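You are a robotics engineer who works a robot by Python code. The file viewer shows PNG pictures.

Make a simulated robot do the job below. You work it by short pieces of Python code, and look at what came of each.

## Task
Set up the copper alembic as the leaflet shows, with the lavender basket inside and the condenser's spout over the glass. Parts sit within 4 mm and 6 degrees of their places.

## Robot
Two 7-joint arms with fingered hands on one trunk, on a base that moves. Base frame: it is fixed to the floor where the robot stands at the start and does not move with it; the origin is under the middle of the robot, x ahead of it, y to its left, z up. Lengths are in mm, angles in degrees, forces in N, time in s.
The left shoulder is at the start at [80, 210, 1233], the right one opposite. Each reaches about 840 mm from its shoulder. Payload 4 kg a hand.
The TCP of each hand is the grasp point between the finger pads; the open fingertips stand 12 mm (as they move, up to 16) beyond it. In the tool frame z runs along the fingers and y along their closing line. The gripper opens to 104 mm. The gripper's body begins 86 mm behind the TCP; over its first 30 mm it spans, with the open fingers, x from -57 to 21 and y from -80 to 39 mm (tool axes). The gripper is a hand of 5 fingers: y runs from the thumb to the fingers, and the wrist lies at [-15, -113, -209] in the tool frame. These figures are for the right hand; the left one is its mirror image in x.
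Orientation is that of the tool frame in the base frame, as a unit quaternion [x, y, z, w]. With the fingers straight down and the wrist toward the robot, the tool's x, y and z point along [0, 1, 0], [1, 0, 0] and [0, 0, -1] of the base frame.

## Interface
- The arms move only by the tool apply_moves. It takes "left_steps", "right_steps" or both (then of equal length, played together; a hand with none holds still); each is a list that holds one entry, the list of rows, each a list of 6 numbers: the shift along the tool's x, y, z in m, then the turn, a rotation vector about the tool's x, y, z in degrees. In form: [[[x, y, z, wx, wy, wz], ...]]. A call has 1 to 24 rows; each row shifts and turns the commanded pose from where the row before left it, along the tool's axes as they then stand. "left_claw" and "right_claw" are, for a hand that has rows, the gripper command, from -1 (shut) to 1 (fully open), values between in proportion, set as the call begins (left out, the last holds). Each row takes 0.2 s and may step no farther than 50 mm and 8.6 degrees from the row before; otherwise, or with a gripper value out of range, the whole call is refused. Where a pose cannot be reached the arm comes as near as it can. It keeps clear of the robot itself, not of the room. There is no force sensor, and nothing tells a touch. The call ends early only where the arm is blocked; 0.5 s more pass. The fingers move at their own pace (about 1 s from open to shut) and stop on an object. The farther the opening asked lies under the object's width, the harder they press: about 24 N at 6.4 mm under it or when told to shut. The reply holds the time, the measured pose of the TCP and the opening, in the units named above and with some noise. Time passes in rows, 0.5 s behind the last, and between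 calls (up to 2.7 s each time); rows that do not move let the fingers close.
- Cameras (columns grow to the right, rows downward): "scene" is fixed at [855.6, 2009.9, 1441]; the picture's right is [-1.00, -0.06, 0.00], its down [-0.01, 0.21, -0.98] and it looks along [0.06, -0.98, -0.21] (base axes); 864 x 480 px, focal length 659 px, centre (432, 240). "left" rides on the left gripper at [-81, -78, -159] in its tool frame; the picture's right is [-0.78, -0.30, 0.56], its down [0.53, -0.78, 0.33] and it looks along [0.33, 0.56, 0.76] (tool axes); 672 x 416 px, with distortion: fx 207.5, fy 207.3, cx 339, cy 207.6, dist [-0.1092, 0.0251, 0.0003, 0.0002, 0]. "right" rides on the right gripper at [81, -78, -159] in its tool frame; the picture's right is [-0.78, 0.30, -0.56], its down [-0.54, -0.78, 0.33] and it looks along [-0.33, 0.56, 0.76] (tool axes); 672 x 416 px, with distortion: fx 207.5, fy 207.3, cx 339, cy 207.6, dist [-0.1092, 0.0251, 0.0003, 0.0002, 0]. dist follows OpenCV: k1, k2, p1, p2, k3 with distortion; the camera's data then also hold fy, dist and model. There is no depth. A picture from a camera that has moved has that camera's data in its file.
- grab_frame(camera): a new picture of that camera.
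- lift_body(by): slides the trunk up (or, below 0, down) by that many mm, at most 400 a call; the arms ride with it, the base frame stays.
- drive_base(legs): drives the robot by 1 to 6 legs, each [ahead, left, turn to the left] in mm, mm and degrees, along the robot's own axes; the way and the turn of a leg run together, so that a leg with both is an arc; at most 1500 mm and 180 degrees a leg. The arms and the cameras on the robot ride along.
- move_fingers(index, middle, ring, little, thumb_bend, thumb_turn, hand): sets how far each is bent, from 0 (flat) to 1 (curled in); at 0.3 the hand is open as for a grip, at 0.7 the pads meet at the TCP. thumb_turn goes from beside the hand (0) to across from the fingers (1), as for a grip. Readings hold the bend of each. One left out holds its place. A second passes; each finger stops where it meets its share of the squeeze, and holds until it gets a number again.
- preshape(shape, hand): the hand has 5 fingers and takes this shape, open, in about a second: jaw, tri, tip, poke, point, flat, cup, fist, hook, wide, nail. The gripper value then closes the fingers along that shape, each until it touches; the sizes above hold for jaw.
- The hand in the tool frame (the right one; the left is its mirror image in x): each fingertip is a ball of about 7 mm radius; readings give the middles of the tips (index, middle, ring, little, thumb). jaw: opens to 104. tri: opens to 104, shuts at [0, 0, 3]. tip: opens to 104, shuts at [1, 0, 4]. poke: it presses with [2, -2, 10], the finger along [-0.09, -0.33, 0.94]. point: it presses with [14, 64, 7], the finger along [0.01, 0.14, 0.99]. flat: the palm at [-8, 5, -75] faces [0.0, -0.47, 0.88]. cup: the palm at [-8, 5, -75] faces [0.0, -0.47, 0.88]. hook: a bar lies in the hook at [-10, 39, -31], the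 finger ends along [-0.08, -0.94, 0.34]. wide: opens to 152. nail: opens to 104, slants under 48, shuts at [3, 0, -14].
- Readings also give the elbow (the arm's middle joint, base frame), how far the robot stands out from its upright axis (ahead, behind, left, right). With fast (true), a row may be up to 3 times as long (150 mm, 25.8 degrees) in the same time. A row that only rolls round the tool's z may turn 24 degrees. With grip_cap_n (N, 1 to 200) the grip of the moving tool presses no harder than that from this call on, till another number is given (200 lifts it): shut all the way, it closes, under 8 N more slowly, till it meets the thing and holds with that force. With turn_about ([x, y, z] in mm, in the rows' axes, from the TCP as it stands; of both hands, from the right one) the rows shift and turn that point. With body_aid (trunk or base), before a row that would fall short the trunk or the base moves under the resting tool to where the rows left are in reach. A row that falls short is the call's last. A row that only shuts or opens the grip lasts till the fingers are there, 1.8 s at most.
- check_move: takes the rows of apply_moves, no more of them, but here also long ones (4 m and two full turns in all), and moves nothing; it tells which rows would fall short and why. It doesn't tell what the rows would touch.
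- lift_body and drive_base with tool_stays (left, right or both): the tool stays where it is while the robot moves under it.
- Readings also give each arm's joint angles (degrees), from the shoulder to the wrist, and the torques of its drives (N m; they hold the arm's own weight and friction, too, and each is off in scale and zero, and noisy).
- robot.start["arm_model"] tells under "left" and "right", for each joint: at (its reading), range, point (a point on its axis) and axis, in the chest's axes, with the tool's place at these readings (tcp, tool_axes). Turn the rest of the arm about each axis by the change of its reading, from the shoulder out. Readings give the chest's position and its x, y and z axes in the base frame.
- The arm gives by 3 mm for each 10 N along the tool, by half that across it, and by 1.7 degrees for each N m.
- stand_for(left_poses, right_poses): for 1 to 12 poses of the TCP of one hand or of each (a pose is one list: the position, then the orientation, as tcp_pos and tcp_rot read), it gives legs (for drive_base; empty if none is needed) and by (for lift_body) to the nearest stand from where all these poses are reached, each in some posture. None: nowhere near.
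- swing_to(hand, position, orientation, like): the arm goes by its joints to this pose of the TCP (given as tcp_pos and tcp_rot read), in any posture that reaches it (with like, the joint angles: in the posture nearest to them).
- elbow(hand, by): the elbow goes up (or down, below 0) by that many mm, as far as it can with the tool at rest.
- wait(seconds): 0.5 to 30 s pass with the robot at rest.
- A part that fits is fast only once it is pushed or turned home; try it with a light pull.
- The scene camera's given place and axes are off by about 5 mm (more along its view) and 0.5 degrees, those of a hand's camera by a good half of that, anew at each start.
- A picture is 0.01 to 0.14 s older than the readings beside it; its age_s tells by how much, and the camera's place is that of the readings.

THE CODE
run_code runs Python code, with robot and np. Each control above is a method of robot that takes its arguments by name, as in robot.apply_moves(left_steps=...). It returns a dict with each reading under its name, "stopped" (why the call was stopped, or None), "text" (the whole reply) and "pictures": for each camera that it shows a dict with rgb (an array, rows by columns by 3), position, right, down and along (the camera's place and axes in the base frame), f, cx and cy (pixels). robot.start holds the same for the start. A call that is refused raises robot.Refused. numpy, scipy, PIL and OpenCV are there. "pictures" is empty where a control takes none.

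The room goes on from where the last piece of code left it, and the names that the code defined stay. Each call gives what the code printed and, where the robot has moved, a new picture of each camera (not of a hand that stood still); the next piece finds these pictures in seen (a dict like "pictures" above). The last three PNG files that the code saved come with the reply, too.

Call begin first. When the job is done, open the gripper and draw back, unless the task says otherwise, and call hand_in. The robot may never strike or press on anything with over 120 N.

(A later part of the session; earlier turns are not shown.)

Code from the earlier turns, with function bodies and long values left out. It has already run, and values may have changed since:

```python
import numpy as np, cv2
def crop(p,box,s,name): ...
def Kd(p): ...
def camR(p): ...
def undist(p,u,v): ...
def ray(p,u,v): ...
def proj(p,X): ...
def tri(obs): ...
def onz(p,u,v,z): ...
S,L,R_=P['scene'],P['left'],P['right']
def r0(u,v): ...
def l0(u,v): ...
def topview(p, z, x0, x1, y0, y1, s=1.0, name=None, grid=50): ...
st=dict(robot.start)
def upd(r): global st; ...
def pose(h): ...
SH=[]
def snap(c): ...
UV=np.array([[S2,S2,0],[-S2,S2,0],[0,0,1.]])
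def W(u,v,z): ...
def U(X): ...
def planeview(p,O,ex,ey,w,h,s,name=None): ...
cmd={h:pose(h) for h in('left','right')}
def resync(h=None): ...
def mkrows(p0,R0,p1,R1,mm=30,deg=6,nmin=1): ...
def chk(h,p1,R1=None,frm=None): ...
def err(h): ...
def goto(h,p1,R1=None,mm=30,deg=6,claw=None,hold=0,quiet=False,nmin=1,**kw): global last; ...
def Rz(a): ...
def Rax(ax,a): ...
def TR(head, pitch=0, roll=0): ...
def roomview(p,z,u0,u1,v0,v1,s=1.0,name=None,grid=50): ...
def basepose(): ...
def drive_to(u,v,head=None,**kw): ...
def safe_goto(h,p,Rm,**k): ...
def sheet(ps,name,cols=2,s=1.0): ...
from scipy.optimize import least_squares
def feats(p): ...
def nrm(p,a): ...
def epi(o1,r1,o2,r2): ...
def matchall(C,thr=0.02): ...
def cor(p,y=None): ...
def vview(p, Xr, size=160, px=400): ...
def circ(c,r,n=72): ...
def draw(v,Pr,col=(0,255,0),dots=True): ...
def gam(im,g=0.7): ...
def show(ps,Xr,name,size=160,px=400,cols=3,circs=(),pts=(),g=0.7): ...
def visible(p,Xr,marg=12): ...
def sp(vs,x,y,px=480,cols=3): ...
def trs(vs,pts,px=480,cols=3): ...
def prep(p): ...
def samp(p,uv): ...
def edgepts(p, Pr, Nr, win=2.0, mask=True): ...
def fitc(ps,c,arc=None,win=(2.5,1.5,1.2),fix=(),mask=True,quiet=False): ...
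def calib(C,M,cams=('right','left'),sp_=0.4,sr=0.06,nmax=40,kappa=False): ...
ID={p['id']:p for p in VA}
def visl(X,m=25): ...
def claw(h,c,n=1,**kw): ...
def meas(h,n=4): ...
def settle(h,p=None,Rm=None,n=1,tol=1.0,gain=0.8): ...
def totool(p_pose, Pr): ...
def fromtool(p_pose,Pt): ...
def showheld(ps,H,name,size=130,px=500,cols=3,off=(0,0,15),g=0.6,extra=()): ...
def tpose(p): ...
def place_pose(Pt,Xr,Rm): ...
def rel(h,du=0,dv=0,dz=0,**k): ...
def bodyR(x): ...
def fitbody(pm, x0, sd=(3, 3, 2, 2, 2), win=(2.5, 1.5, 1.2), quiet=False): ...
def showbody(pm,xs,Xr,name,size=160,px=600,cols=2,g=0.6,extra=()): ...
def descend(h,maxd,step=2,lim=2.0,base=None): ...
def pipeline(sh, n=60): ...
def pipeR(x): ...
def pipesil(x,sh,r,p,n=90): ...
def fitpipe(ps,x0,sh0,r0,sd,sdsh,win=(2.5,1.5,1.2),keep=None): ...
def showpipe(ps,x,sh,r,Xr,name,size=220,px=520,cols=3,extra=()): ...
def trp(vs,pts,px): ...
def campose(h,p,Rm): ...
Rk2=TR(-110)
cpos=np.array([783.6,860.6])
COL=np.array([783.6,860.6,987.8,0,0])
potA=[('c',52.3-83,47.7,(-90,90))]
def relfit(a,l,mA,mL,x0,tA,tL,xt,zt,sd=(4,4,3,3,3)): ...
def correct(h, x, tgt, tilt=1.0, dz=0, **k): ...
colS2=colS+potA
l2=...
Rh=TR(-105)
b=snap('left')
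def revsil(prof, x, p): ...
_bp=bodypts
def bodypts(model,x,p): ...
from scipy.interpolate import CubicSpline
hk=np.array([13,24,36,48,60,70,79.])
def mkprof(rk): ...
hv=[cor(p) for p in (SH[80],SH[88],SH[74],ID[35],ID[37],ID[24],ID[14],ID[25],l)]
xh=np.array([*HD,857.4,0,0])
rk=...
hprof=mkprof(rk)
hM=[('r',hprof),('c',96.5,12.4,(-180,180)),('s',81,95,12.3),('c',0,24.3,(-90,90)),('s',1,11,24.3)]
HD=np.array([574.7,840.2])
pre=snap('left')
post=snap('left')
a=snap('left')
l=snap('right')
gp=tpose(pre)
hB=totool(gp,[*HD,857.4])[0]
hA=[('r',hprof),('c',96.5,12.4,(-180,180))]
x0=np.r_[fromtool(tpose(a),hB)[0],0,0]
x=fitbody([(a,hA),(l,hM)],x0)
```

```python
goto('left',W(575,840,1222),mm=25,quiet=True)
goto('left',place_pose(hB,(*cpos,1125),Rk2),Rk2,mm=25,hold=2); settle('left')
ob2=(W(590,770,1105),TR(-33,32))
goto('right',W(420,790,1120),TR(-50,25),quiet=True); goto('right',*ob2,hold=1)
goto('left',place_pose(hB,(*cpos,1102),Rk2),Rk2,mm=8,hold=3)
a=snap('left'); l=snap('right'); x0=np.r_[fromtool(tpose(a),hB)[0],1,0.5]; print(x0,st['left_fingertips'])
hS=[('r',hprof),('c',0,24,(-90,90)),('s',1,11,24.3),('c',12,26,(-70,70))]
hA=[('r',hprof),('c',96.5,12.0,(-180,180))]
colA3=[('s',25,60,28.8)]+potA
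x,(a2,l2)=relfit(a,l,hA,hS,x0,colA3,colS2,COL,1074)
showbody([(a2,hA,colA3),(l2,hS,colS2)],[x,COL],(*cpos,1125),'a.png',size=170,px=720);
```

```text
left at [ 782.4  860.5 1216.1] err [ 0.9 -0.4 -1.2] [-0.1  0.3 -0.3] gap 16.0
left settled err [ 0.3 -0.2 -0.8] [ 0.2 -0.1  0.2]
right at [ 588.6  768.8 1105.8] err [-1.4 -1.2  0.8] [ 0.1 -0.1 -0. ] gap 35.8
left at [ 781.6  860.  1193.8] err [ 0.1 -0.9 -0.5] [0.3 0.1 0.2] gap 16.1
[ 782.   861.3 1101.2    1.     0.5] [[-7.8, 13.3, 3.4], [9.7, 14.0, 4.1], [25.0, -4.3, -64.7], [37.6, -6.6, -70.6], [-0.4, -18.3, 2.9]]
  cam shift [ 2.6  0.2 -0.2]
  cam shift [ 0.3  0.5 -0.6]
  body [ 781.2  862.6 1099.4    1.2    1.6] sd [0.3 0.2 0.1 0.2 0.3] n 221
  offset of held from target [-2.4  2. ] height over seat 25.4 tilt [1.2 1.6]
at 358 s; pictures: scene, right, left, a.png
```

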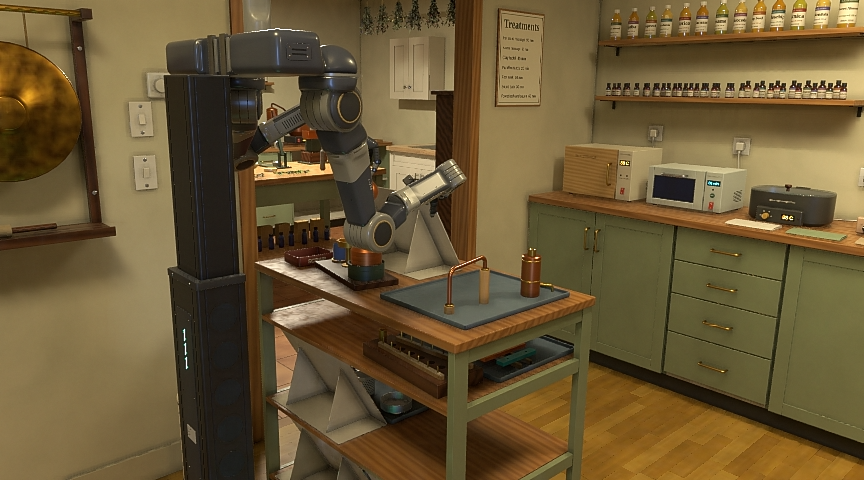

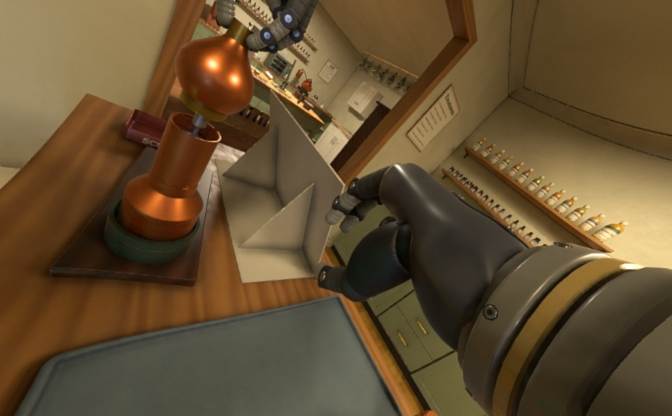

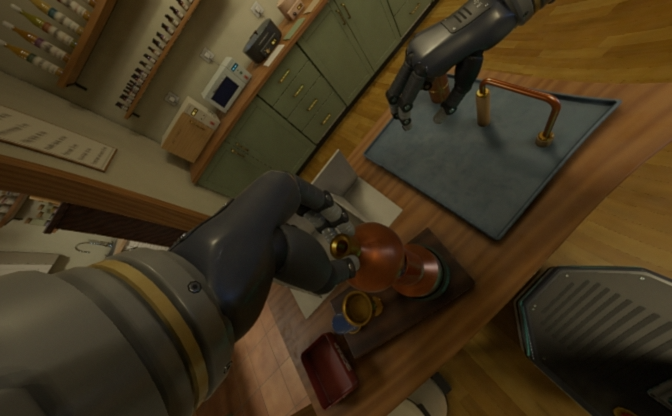

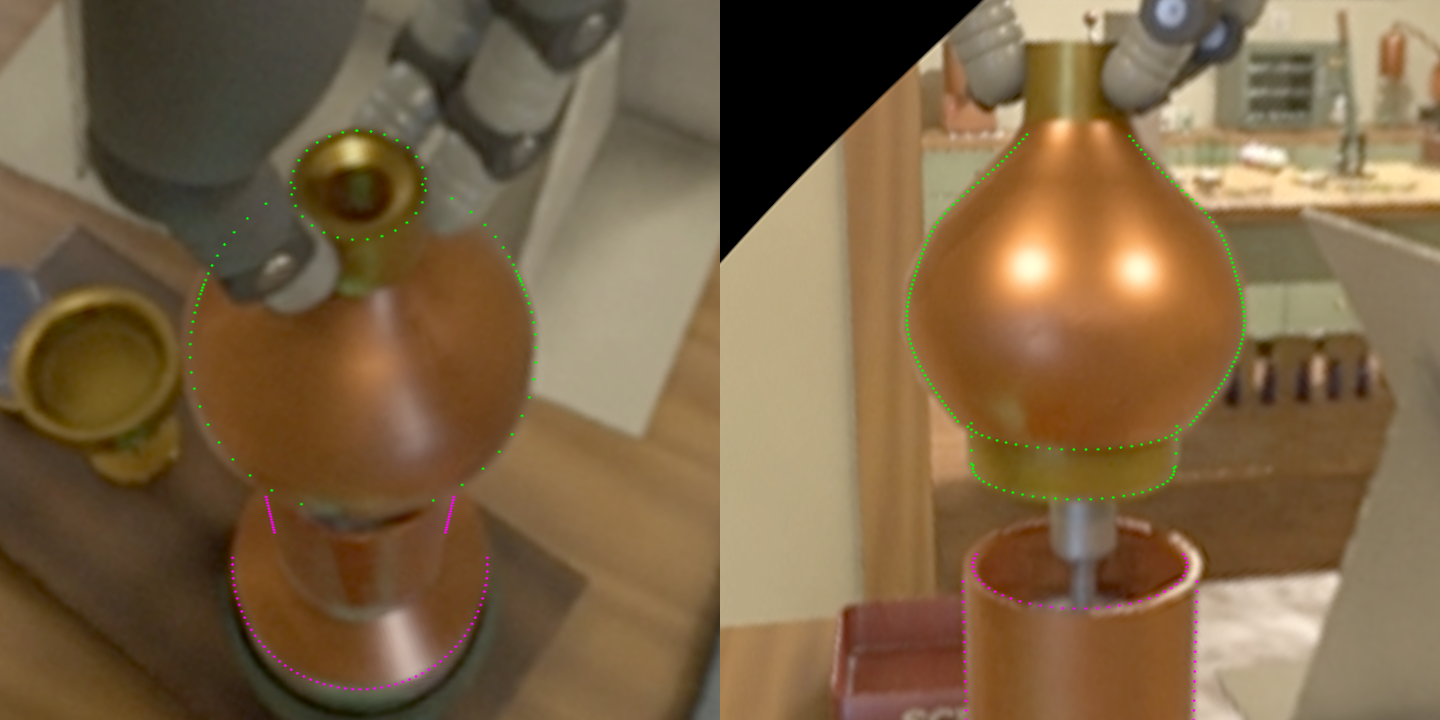

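```python
tg=cpos+[0,-0.5]
correct('left',x,tg,tilt=0.8,dz=-6)
rel('left',0,0,-12,mm=4,hold=3)
a=snap('left'); l=snap('right')
colA4=[('s',25,50,28.8)]+potA; colS4=[('s',20,80,28.8),('c',86,26.3,(-60,60))]+potA
x,(a2,l2)=relfit(a,l,hA,hS,[*tg,x[2]-18,0,0],colA4,colS4,COL,1074)
showbody([(a2,hA,colA4),(l2,hS,colS4)],[x,COL],(*cpos,1100),'a.png',size=150,px=720);
```

```text
left at [ 782.   859.6 1187.9] err [ 0.2 -0.2 -0.4] [0.1 0.1 0.3] gap 16.1
left at [ 780.8  859.7 1175.2] err [-1.  -0.2 -1.1] [0.1 0.1 0.3] gap 16.1
  cam shift [ 0.8  0.5 -0.2]
  cam shift [-0.4  0.6  0.3]
  body [ 781.8  860.2 1081.2    0.2    0.7] sd [0.3 0.2 0.1 0.3 0.3] n 217
  offset of held from target [-1.8 -0.4] height over seat 7.2 tilt [0.2 0.7]
at 360 s; pictures: scene, left, a.png
```

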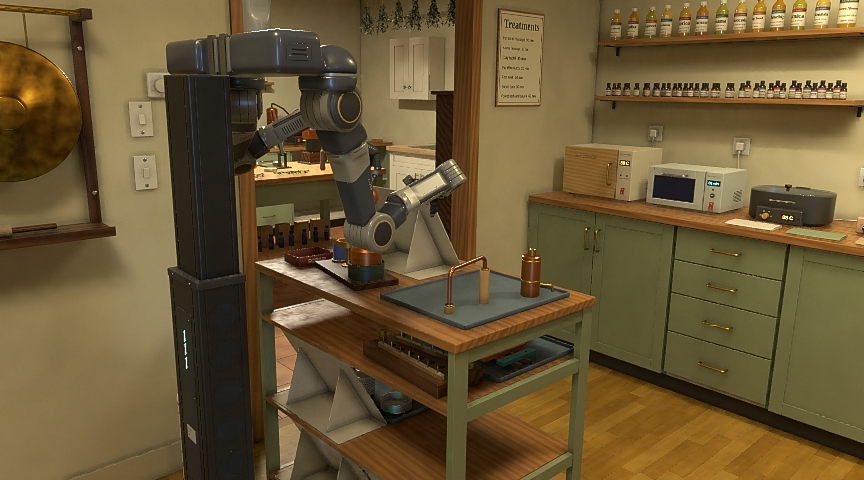

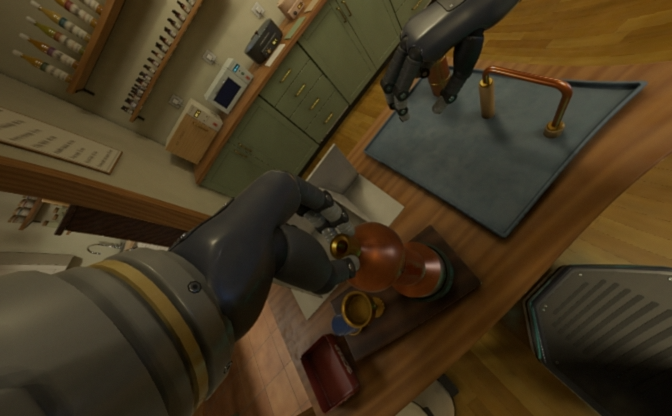

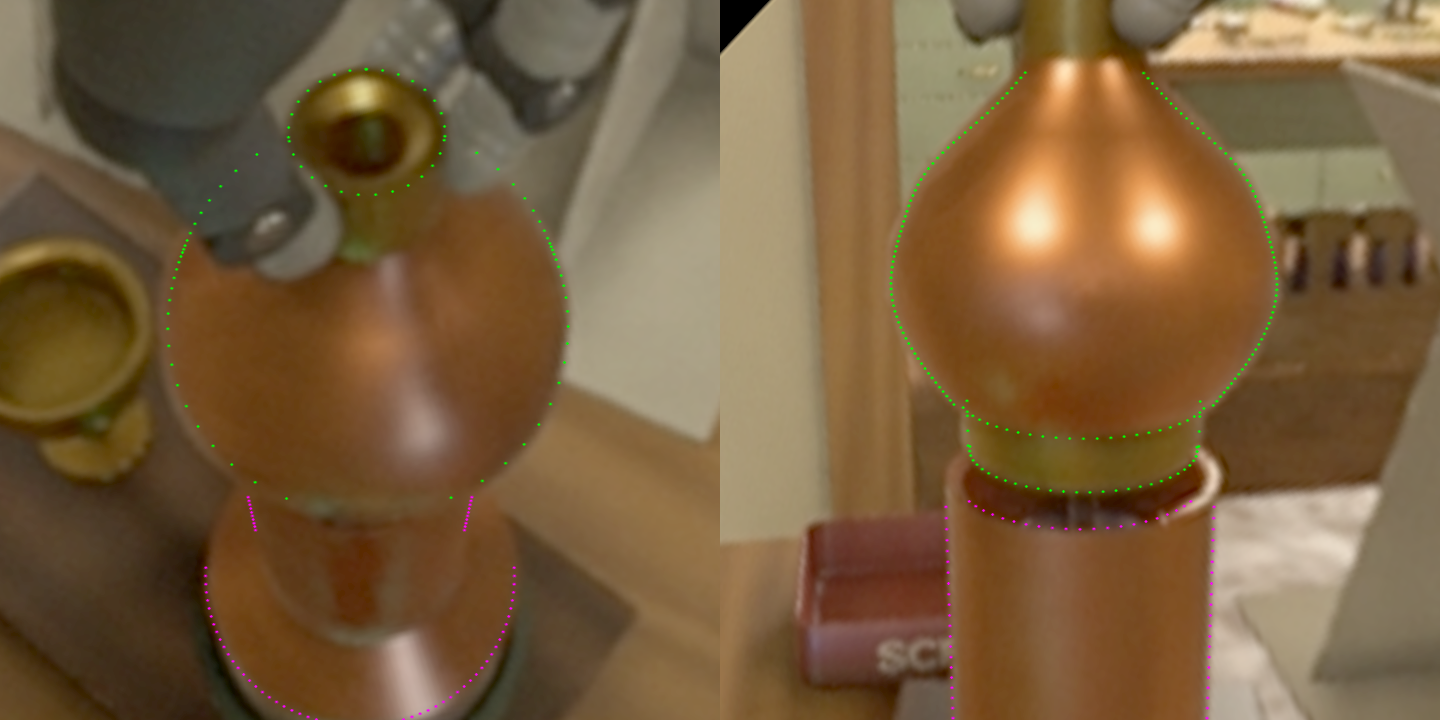

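```python
rel('left',1.2,0,0,hold=2)
descend('left',24,1.5,lim=2.4,base=-0.8)
a=snap('left'); l=snap('right')
x0=np.r_[tg,fromtool(tpose(a),hB)[0][2]-1.5,0,0]
x,(a2,l2)=relfit(a,l,hA,hS[:1],x0,colA4,colS4,COL,1074-12)
showbody([(a2,hA,colA4),(l2,hS[:1],colS4)],[x,COL],(*cpos,1090),'a.png',size=150,px=720);
```

```text
left at [ 783.   859.2 1176.7] err [ 0.  -0.7  0.4] [0.1 0.1 0.3] gap 16.1
  d=1.5 z=1173.8 err [ 0.3 -0.2 -1. ] [0.1 0.1 0.3] tq 8.86 2.32 1.18 gap 16.1
  d=3.0 z=1173.0 err [ 0.4  0.1 -0.3] [0.1 0.1 0.3] tq 9.02 2.98 1.1 gap 16.1
  d=4.5 z=1169.8 err [ 0.   0.7 -2. ] [0.1 0.1 0.3] tq 8.94 2.91 1.04 gap 16.1
  d=6.0 z=1169.6 err [-1.2 -1.9 -0.7] [0.1 0.1 0.3] tq 8.4 2.64 1.13 gap 16.1
  d=7.5 z=1168.0 err [-0.2 -0.5 -0.8] [0.1 0.1 0.3] tq 9.18 2.5 1.09 gap 16.1
  d=9.0 z=1167.7 err [ 0.4 -1.7  0.4] [0.1 0.1 0.3] tq 8.57 3.22 1.16 gap 16.1
  d=10.5 z=1167.3 err [ 0.8 -0.5  1.5] [0.1 0.1 0.3] tq 9.03 2.71 1.09 gap 16.1
  d=12.0 z=1163.4 err [-0.6 -1.1 -0.9] [0.1 0.1 0.3] tq 8.78 2.63 1.18 gap 16.1
  d=13.5 z=1162.7 err [-0.5 -0.6 -0.1] [0.1 0.1 0.3] tq 8.43 2.72 1.08 gap 16.1
  d=15.0 z=1160.9 err [-0.3 -0.3 -0.4] [0.1 0.1 0.3] tq 8.7 2.56 1.14 gap 16.1
  d=16.5 z=1159.9 err [-0.3 -0.   0.1] [ 0.2 -0.1  0.3] tq 8.8 2.69 1.14 gap 16.1
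  d=18.0 z=1157.2 err [ 0.4  0.3 -1.1] [ 0.2 -0.1  0.3] tq 8.7 3.03 1.14 gap 16.1
  d=19.5 z=1157.9 err [-0.7 -0.4  1.1] [0.1 0.2 0.3] tq 8.82 2.27 1.14 gap 16.1
  d=21.0 z=1155.9 err [-0.2 -1.9  0.6] [0.1 0.2 0.3] tq 8.81 2.7 1.12 gap 16.4
  d=22.5 z=1154.1 err [ 0.2 -0.3  0.3] [0.1 0.2 0.3] tq 9.09 2.25 0.85 gap 16.5
  d=24.0 z=1153.8 err [-0.1 -0.3  1.5] [0.1 0.2 0.3] tq 8.05 1.93 0.62 gap 16.5
  cam shift [ 0.7  0.5 -0.2]
  cam shift [-0.6  0.6  0.6]
  body [ 783.7  857.3 1062.9   -3.3    0.3] sd [0.4 0.2 0.2 0.3 0.3] n 163
  offset of held from target [ 0.1 -3.3] height over seat 0.9 tilt [-3.3  0.3]
at 370 s; pictures: scene, left, a.png
```

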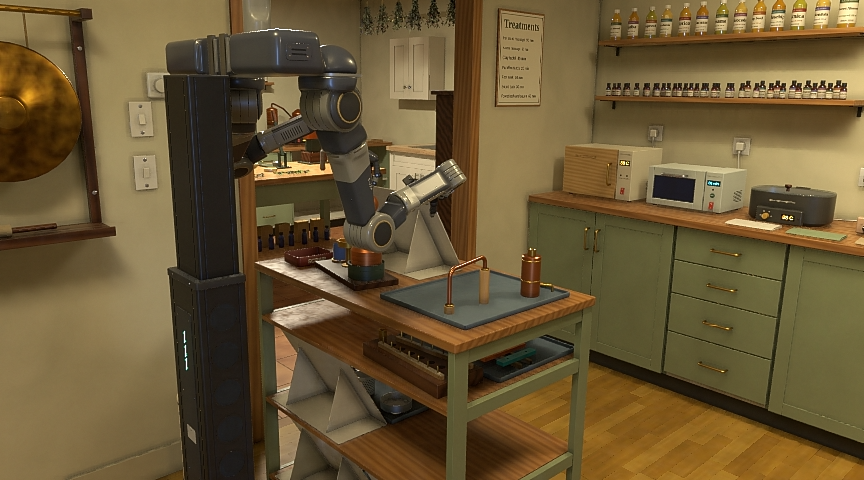

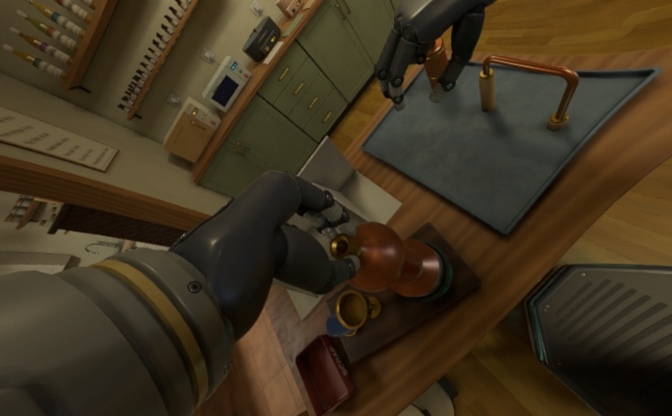

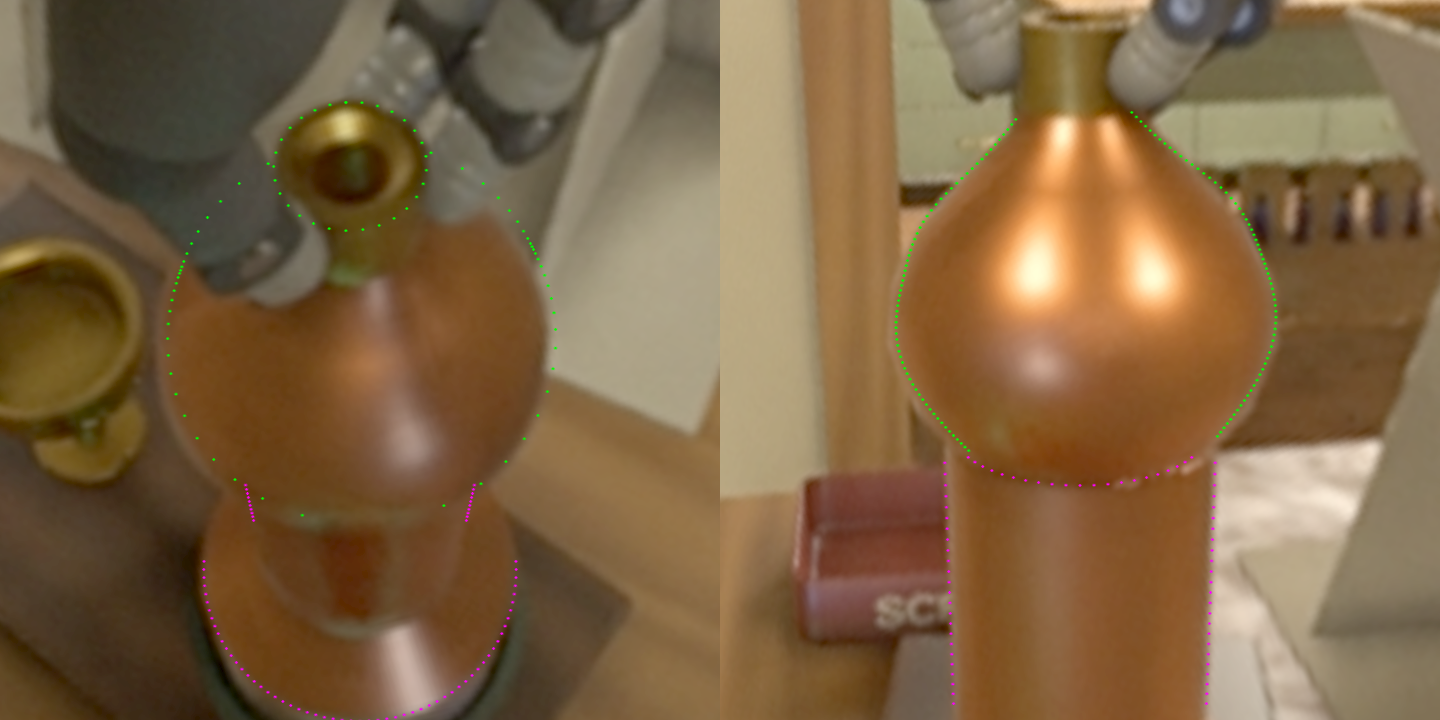

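```python
descend('left',1.5,1.5,lim=5); rel('left',0,0,2.5,hold=1)
claw('left',-0.2,n=2)
rel('left',0,0,30,mm=6,hold=2); a=snap('left')
goto('left',W(900,880,1230),TR(-120,10),hold=2); b=snap('left'); l=snap('right')
hT=[('r',hprof),('c',96.5,12.3,(-180,180)),('s',81,95,12.3)]
HEAD=fitbody([(a,hT),(b,hT),(l,hT)],[*cpos,1062,0,0],sd=(1,1,2,1,1))
showbody([(a,hT,colA4),(b,hT,colA4),(l,hT,colS4)],[HEAD,COL],(*cpos,1100),'a.png',size=170,px=520,cols=3);
```

```text
d=1.5 z=1154.4 err [-0.5  0.3  3.6] [ 0.2 -0.1  0.3] tq 7.51 1.85 0.36 gap 16.9
left at [ 783.   860.1 1154.7] err [0.  0.2 1.4] [0.1 0.2 0.2] gap 16.9
claw -0.2 gap 41.7 [[-8.0, 27.1, 3.8], [7.6, 28.4, 3.3], [25.2, -7.0, -55.5], [35.4, -7.7, -62.1], [-0.3, -29.4, 3.0]]
left at [ 783.5  858.2 1182.9] err [ 0.6 -1.7 -0.4] [0.3 0.1 0.3] gap 41.7
left at [ 900.1  878.2 1228.9] err [ 0.1 -1.8 -1.1] [-0.1 -0.1  0. ] gap 41.7
  body [ 781.9  858.7 1062.6   -1.     0.1] sd [0.3 0.2 0.1 0.2 0.3] n 292
at 376 s; pictures: scene, left, a.png
```

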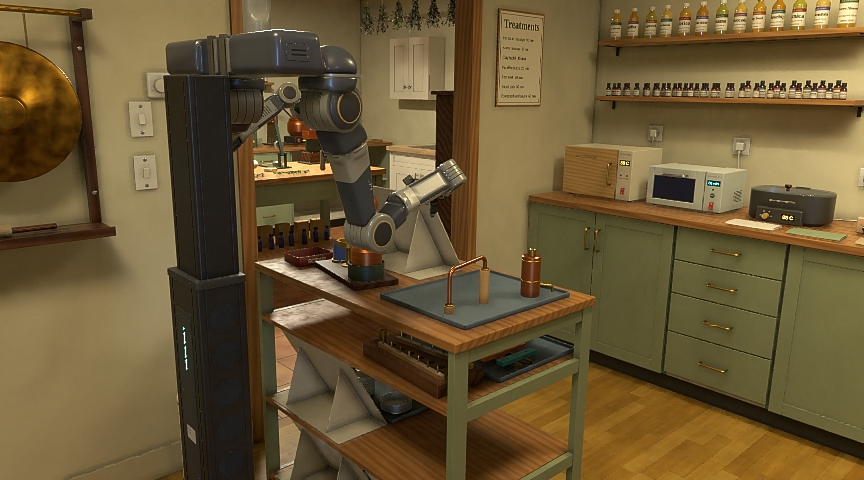

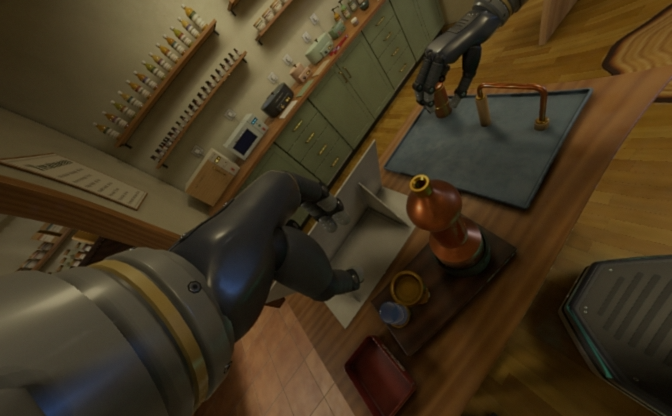

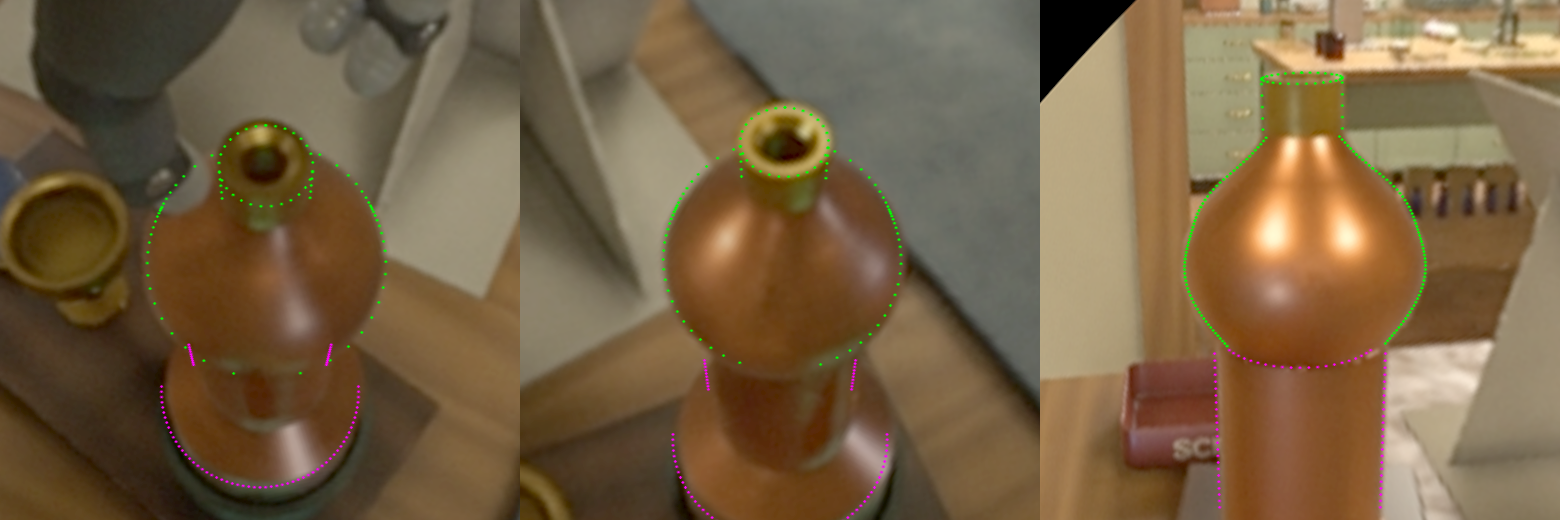

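```python
goto('left',W(1000,910,1250),TR(-110,10),quiet=True)
goto('right',W(450,800,1130),TR(-70,15),quiet=True); goto('right',W(400,780,1130),TR(-90,0),quiet=True)
drive_to(560,1295,-90)
claw('right',0.55,n=1)
KC=np.array([362.3,577.9]); Rq=TR(-118)
print(chk('right',W(*KC,1090),Rq)[:120]); print(chk('right',W(*KC,962),Rq)[:120])
goto('right',W(*KC,1100),Rq,hold=2); settle('right'); a=snap('right'); print(U(st['right_elbow']))
goto('right',W(*KC,1025),Rq,mm=20,hold=2); b=snap('right')
kV=[('c',136,12.5,(-180,180)),('s',5,110,27.7),('c',0,27.7,(-90,90)),('c',113,27.7,(70,290))]
showbody([(a,kV),(b,kV),(ID[37],kV)],[[*KC,857.4,0,0]],(*KC,935),'a.png',size=200,px=520,cols=3);
```

```text
base [ 562.9 1295.1  -90. ]
claw 0.55 gap 81.8 [[9.0, 46.6, 4.0], [-9.3, 47.0, 3.4], [-25.5, -6.9, -54.4], [-36.8, -8.4, -61.9], [0.6, -47.6, 3.3]]
every row is in reach
right fingertips at the last pose, as now bent (base frame): [[620.0, 129.0, 1085.0], [615.0, 147.
every row is in reach
right fingertips at the last pose, as now bent (base frame): [[620.0, 130.0, 957.0], [615.0, 147.0
right at [ 359.6  576.4 1099.4] err [-2.7 -1.5 -0.6] [0.3 0.1 0.1] gap 81.8
right settled err [ 0.5  0.3 -1. ] [0.3 0.1 0.1]
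[ 388.3  977.9 1228.2]
right at [ 361.3  576.3 1024.8] err [-1.  -1.6 -0.2] [0.3 0.1 0.1] gap 81.8
at 387 s; pictures: scene, right, left, a.png
```

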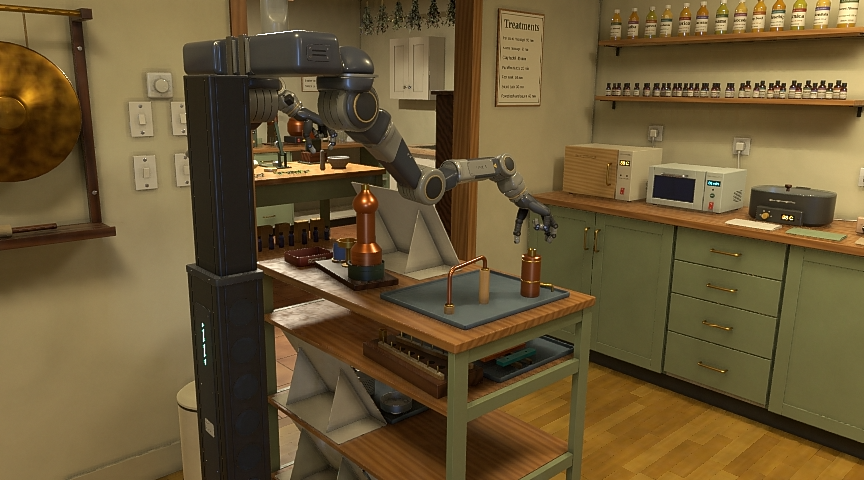

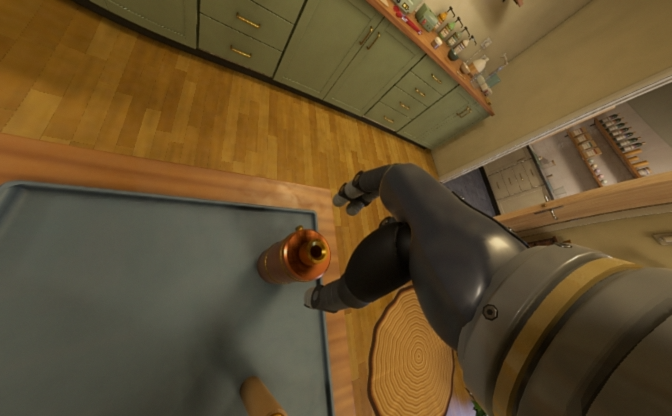

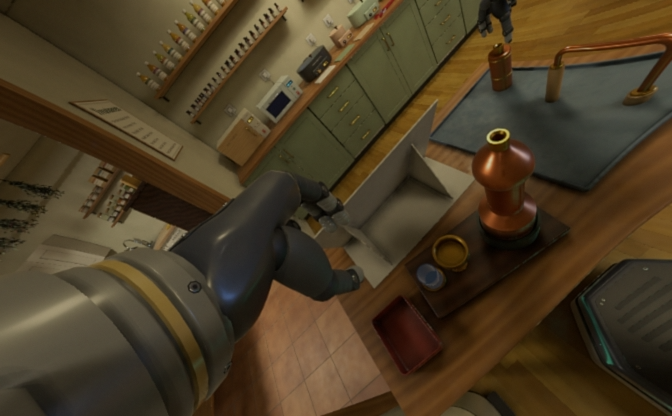

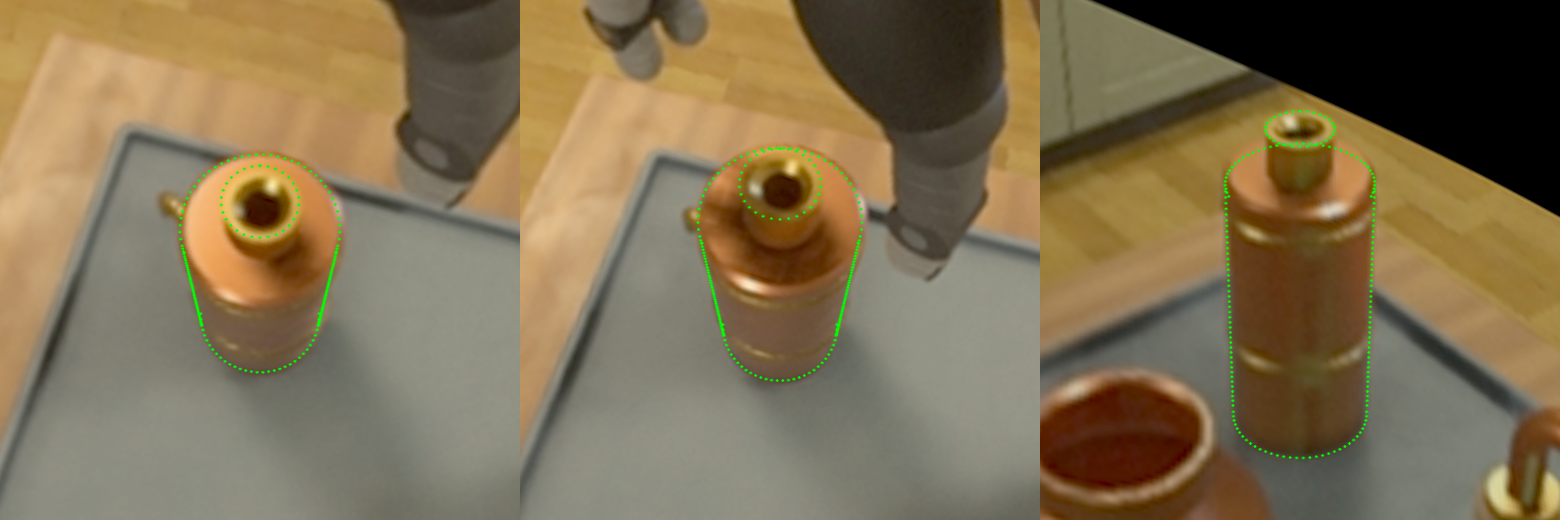

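```python
KC=np.array([362.4,578.4])
goto('right',place_pose([0,-1.5,0],(*KC,957),Rq),Rq,mm=10,hold=2); settle('right'); pre=snap('right')
claw('right',-1,grip_cap_n=22); r=claw('right',-1,n=3); post=snap('right')
rel('right',0,0,20,mm=4,hold=2); a=snap('right'); print(st['right_fingertips'])
gp=tpose(pre); HK=[totool(gp,circ(c[:3],c[3],n)) for c,n in (((*KC,993.4,12.5),20),((*KC,970,27.7),36),((*KC,857.4,27.7),36))]+[totool(gp,[327.2,521.3,862])]
qB=totool(gp,[*KC,857.4])[0]; print(qB)
vs=showheld([pre,post,a],HK,'a.png',size=150,px=520,cols=3,off=(0,0,20))
```

```text
right at [363.2 576.4 956.8] err [ 1.5 -0.6 -0.2] [0.3 0.1 0.1] gap 81.8
right settled err [ 0.3 -1.5  0.1] [-0.3  0.2 -0.3]
claw -1 gap 47.0 [[8.9, 28.5, 3.9], [-7.8, 28.3, 2.8], [-24.7, -7.2, -57.7], [-36.1, -7.9, -63.1], [-0.3, -34.8, 3.3]]
claw -1 gap 43.2 [[8.9, 28.5, 3.9], [-9.9, 28.2, 3.9], [-25.4, -6.2, -63.4], [-36.1, -6.9, -68.9], [0.5, -34.0, 3.0]]
right at [361.5 576.4 977.3] err [-0.2 -0.7  0.3] [-0.3  0.2 -0.4] gap 43.0
[[8.9, 28.5, 3.9], [-9.9, 28.2, 3.9], [-25.2, -4.1, -66.0], [-36.2, -6.4, -70.2], [0.5, -34.0, 3.0]]
[  0.4  -1.9 100.6]
at 394 s; pictures: scene, right, a.png
```

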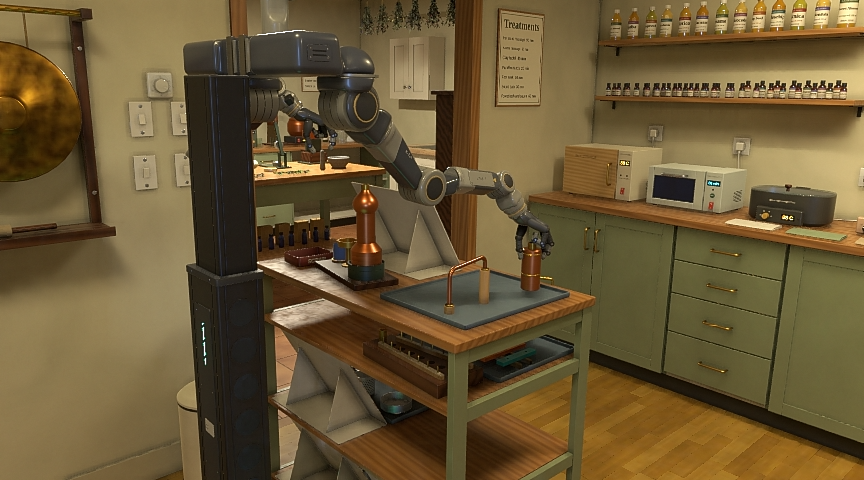

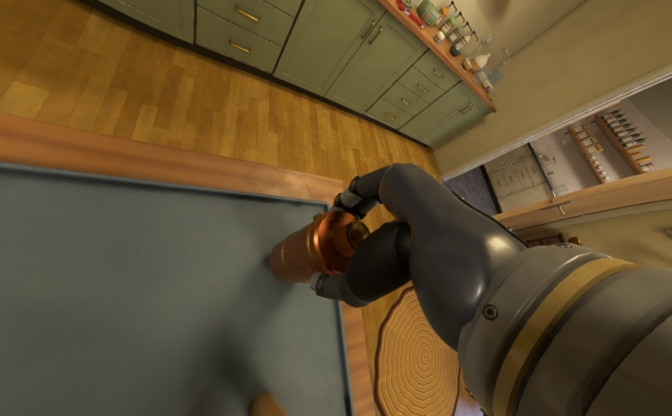

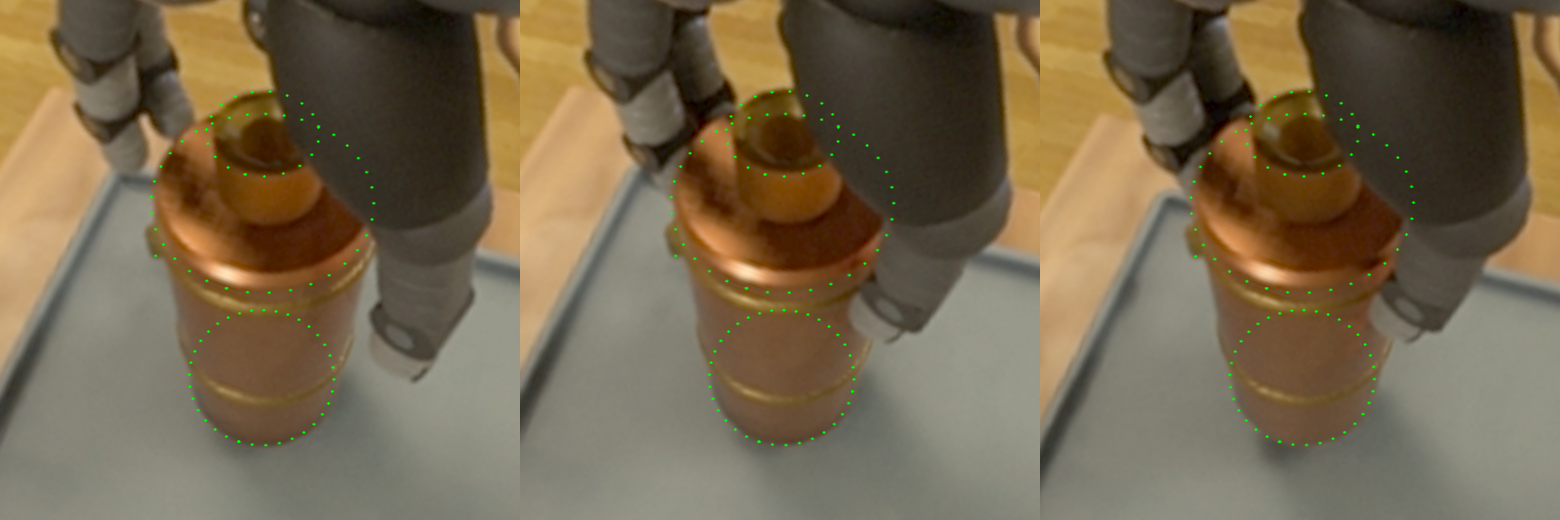

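```python
K2=np.array([505.,680.]); Rq2=TR(-42)
print(chk('right',place_pose(qB,(*K2,900),Rq2),Rq2)[:100])
goto('right',place_pose(qB,(470,610,905),TR(-90)),TR(-90),mm=20,deg=5,quiet=True)
goto('right',place_pose(qB,(*K2,900),Rq2),Rq2,mm=20,deg=5,hold=2); settle('right'); print(U(st['right_elbow']))
goto('right',place_pose(qB,(*K2,866),Rq2),Rq2,mm=8,hold=2); a=snap('right')
e0=err('right')[0][2]
descend('right',15,1.5,lim=2.2,base=0)
b=snap('right')
vs=showheld([a,b],HK,'a.png',size=150,px=520,cols=2,off=(0,0,20))
```

```text
every row is in reach
right fingertips at the last pose, as now bent (base frame): [[848.0, 92.0, 99
right at [507.2 677.6 999.9] err [ 1.1 -0.8 -0.7] [-0.2 -0.3 -0. ] gap 42.7
right settled err [-1.4 -0.5 -0.5] [-0.3  0.2 -0. ]
[ 377.9 1041.4 1160.4]
right at [504.8 677.9 966.3] err [-1.3 -0.5 -0.3] [-0.2  0.2 -0.1] gap 42.7
  d=1.5 z=964.5 err [-0.9 -0.2 -0.6] [-0.2  0.2 -0.1] tq 16.3 9.18 0.98 gap 42.7
  d=3.0 z=963.7 err [-0.7 -0.8  0.1] [-0.2  0.2 -0.1] tq 16.11 8.61 1.08 gap 42.7
  d=4.5 z=961.0 err [-1.1 -1.1 -1.1] [-0.2  0.2 -0.1] tq 16.67 8.37 1.13 gap 42.7
  d=6.0 z=960.6 err [-0.7 -1.1  0. ] [-0.2  0.2 -0.1] tq 16.4 8.76 1.08 gap 42.7
  d=7.5 z=958.2 err [ 1.1 -1.5 -0.9] [-0.2  0.2 -0.1] tq 16.83 8.52 1.08 gap 42.7
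  d=9.0 z=958.1 err [-0.  -0.9  0.5] [-0.2  0.2 -0.1] tq 16.4 8.69 1.04 gap 42.7
  d=10.5 z=956.8 err [-0.8 -1.7  0.7] [-0.3  0.2 -0.1] tq 14.66 7.8 0.91 gap 42.7
  d=12.0 z=956.6 err [-0.9 -1.2  2. ] [-0.4  0.1 -0.1] tq 13.37 6.42 0.48 gap 42.7
  d=13.5 z=956.5 err [-0.1 -0.2  3.4] [-0.3  0.2 -0.1] tq 11.53 5.4 0.26 gap 43.2
at 406 s; pictures: scene, right, a.png
```

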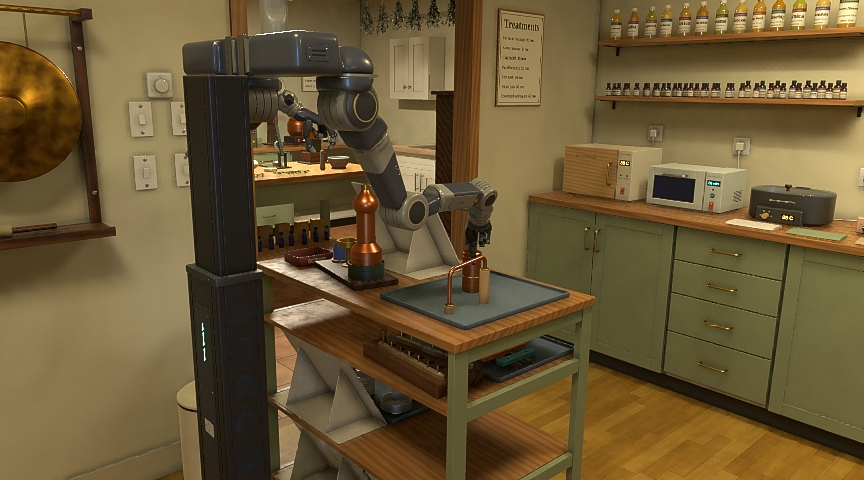

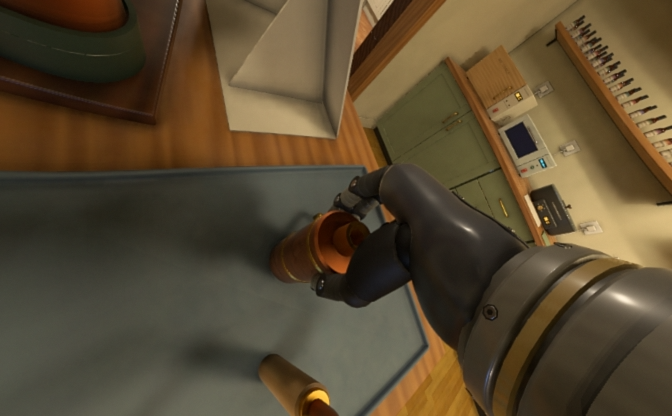

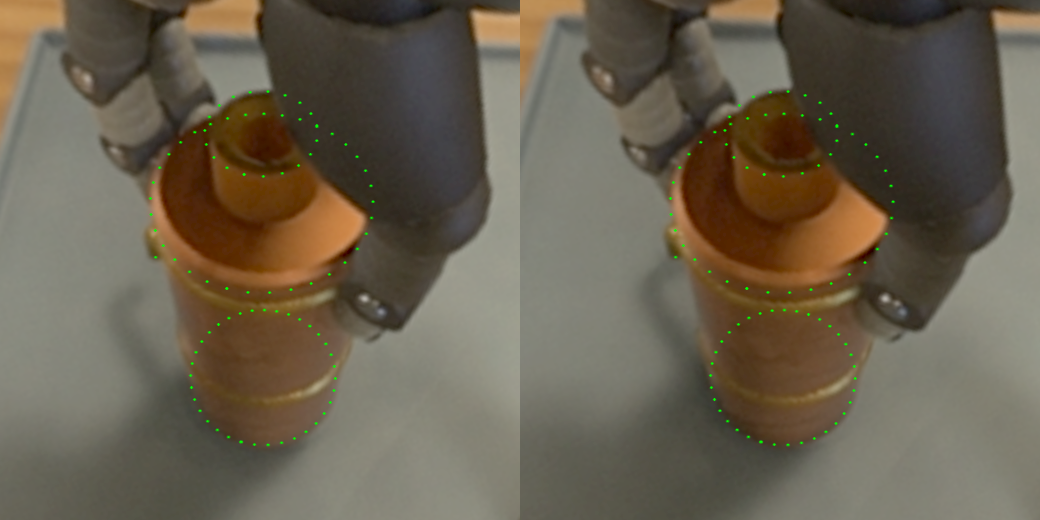

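```python
rel('right',0,0,3,hold=1); claw('right',0.55,n=2)
rel('right',0,0,80,mm=15,quiet=True)
Rq3=TR(-122)
goto('right',W(*K2,1060),TR(-85),hold=2); a=snap('right')
goto('right',W(K2[0]-30,K2[1],1060),Rq3,hold=2); c=snap('right'); print(U(st['right_elbow']))
goto('right',W(*K2,1025),Rq3,hold=2); settle('right'); b=snap('right'); print(U(st['right_elbow'])); l=snap('left')
xk2=fitbody([(a,kV),(b,kV),(c,kV)],[*K2,857.4,0,0],sd=(2,2,.3,.01,.01))
vs=showbody([(a,kV),(c,kV),(b,kV)],[xk2],(K2[0]+15,K2[1]-15,915),'a.png',size=180,px=520,cols=3);
```

```text
right at [505.7 678.3 956.8] err [-0.4 -0.2  0.7] [-0.1  0.1 -0.1] gap 43.2
claw 0.55 gap 82.3 [[9.6, 47.0, 3.8], [-7.3, 46.7, 4.0], [-24.5, -6.3, -56.3], [-37.5, -7.8, -63.0], [-0.3, -49.0, 3.3]]
right at [ 503.8  679.3 1060.7] err [-1.2 -0.7  0.7] [-0.4  0.2 -0.3] gap 82.3
right at [ 474.6  679.8 1059.2] err [-0.4 -0.2 -0.8] [-0.4  0.3 -0.2] gap 82.3
[ 430.8 1051.8 1165.9]
right at [ 505.1  678.  1024.9] err [ 0.1 -2.  -0.1] [-0.4  0.3 -0.2] gap 82.3
right settled err [0.9 1.3 0.4] [ 0.1  0.  -0.2]
[ 437.4 1055.1 1165.6]
  body [504.  680.7 857.5   0.    0. ] sd [0.1 0.1 0.3 0.  0. ] n 435
at 416 s; pictures: scene, right, a.png
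```

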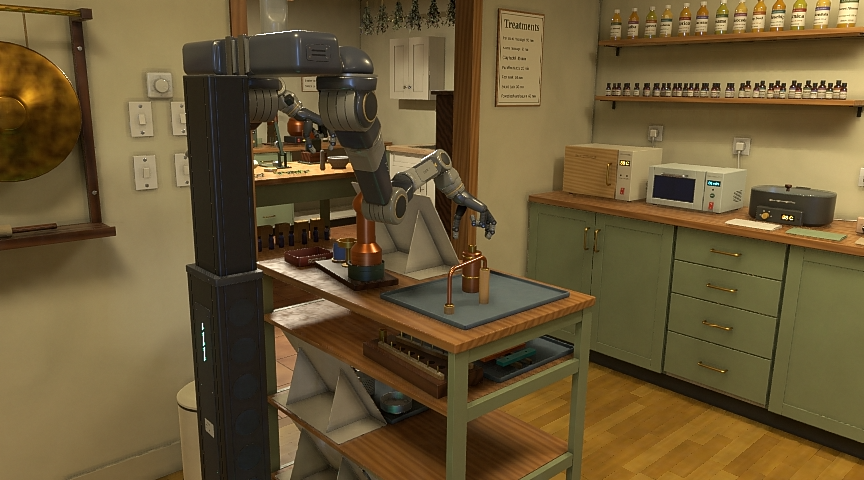

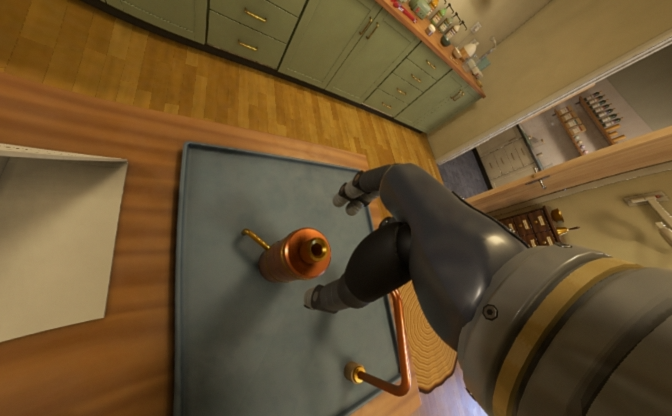

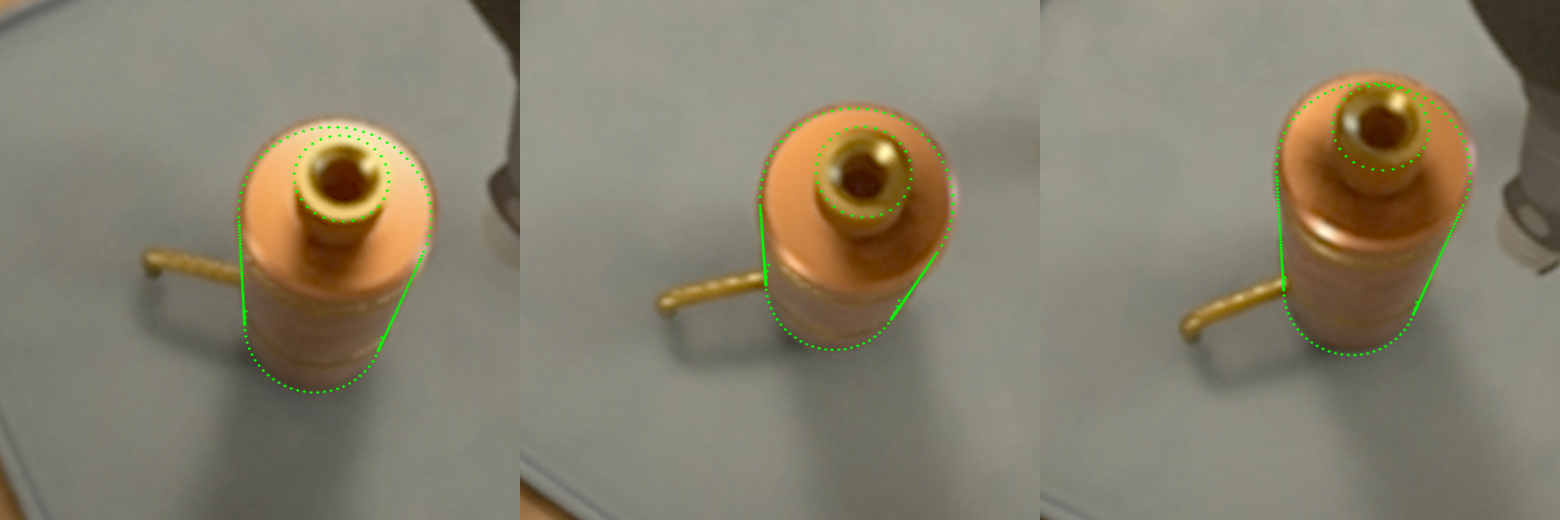

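```python
K2=xk2[:2].copy()
vs=[vview(cor(p),(505+15,680-15,915),180,520) for p in (a,c,b)]
for pts in ([(153,272),(669,310),(1192,335)],[(151,258),(666,299),(1189,322)]):
    X,e=trs(vs,pts,520); print(X,e,np.degrees(np.arctan2(X[1]-K2[1],X[0]-K2[0])),np.hypot(*(X[:2]-K2)))
for z,pts in ((865,[(153,272),(669,310),(1192,335)]),(880,[(151,258),(666,299),(1189,322)])):
    for x_,y_ in pts:
        v,u_,v_=sp(vs,x_,y_,520); X=U(onz(v,u_,v_,z)); print(z,X,round(np.degrees(np.arctan2(X[1]-K2[1],X[0]-K2[0])),1),round(np.hypot(*(X[:2]-K2)),1))
goto('right',place_pose([0,-1.8,0],(*K2,958),Rq3),Rq3,mm=10,hold=2); settle('right'); pre=snap('right')
claw('right',-1,grip_cap_n=22); r=claw('right',-1,n=3); post=snap('right')
rel('right',0,0,20,mm=4,hold=2); a=snap('right'); print(st['right_fingertips'])
gp=tpose(pre); sa=np.radians(-46.0); sd_=np.array([np.cos(sa),np.sin(sa)])
spl=np.array([[*(K2+sd_*r_),z] for r_,z in ((30,888),(40,886),(50,884),(60,882),(66.5,878),(66.5,870),(66.5,862))])
HK=[totool(gp,circ(c[:3],c[3],n)) for c,n in (((*K2,993.4,12.5),20),((*K2,971,27.7),36),((*K2,857.4,27.7),36))]+[totool(gp,spl)]
qB=totool(gp,[*K2,857.4])[0]; print(qB)
vs=showheld([pre,post,a],HK,'a.png',size=170,px=520,cols=3,off=(10,15,35))
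```

```text
[551.2 633.2 867.6] [0.5, 0.5, 1.0] -45.26471112433374 66.94148051355494
[549.9 633.1 882.2] [0.7, 0.1, 0.8] -46.113130794643126 66.13718760570445
865 [551.1 632.7 865. ] -45.6 67.2
865 [551.4 633.  865. ] -45.3 67.2
865 [550.1 631.8 865. ] -46.7 67.2
880 [550.2 632.8 880. ] -46.1 66.5
880 [549.8 632.7 880. ] -46.4 66.3
880 [548.8 631.9 880. ] -47.5 66.3
right at [502.1 681.9 957.8] err [-1.   2.6 -0.2] [ 0.1  0.  -0.2] gap 82.3
right settled err [0.9 0.6 0.3] [ 0.1  0.  -0.2]
claw -1 gap 44.1 [[9.0, 28.7, 4.1], [-9.0, 29.7, 4.1], [-24.5, -7.1, -61.4], [-35.9, -7.9, -66.4], [0.1, -33.4, 2.8]]
claw -1 gap 43.7 [[9.0, 28.7, 4.1], [-9.0, 29.7, 4.1], [-25.5, -4.1, -65.0], [-36.5, -5.9, -69.8], [0.1, -33.4, 2.8]]
right at [503.5 678.6 977.7] err [ 0.4 -0.6 -0.3] [ 0.1  0.  -0.2] gap 42.9
[[9.0, 28.7, 4.1], [-9.0, 29.7, 4.1], [-25.3, -3.9, -65.7], [-36.5, -5.9, -69.8], [-0.1, -33.6, 3.0]]
[ -0.5  -0.  101.1]
at 423 s; pictures: scene, right, a.png
```

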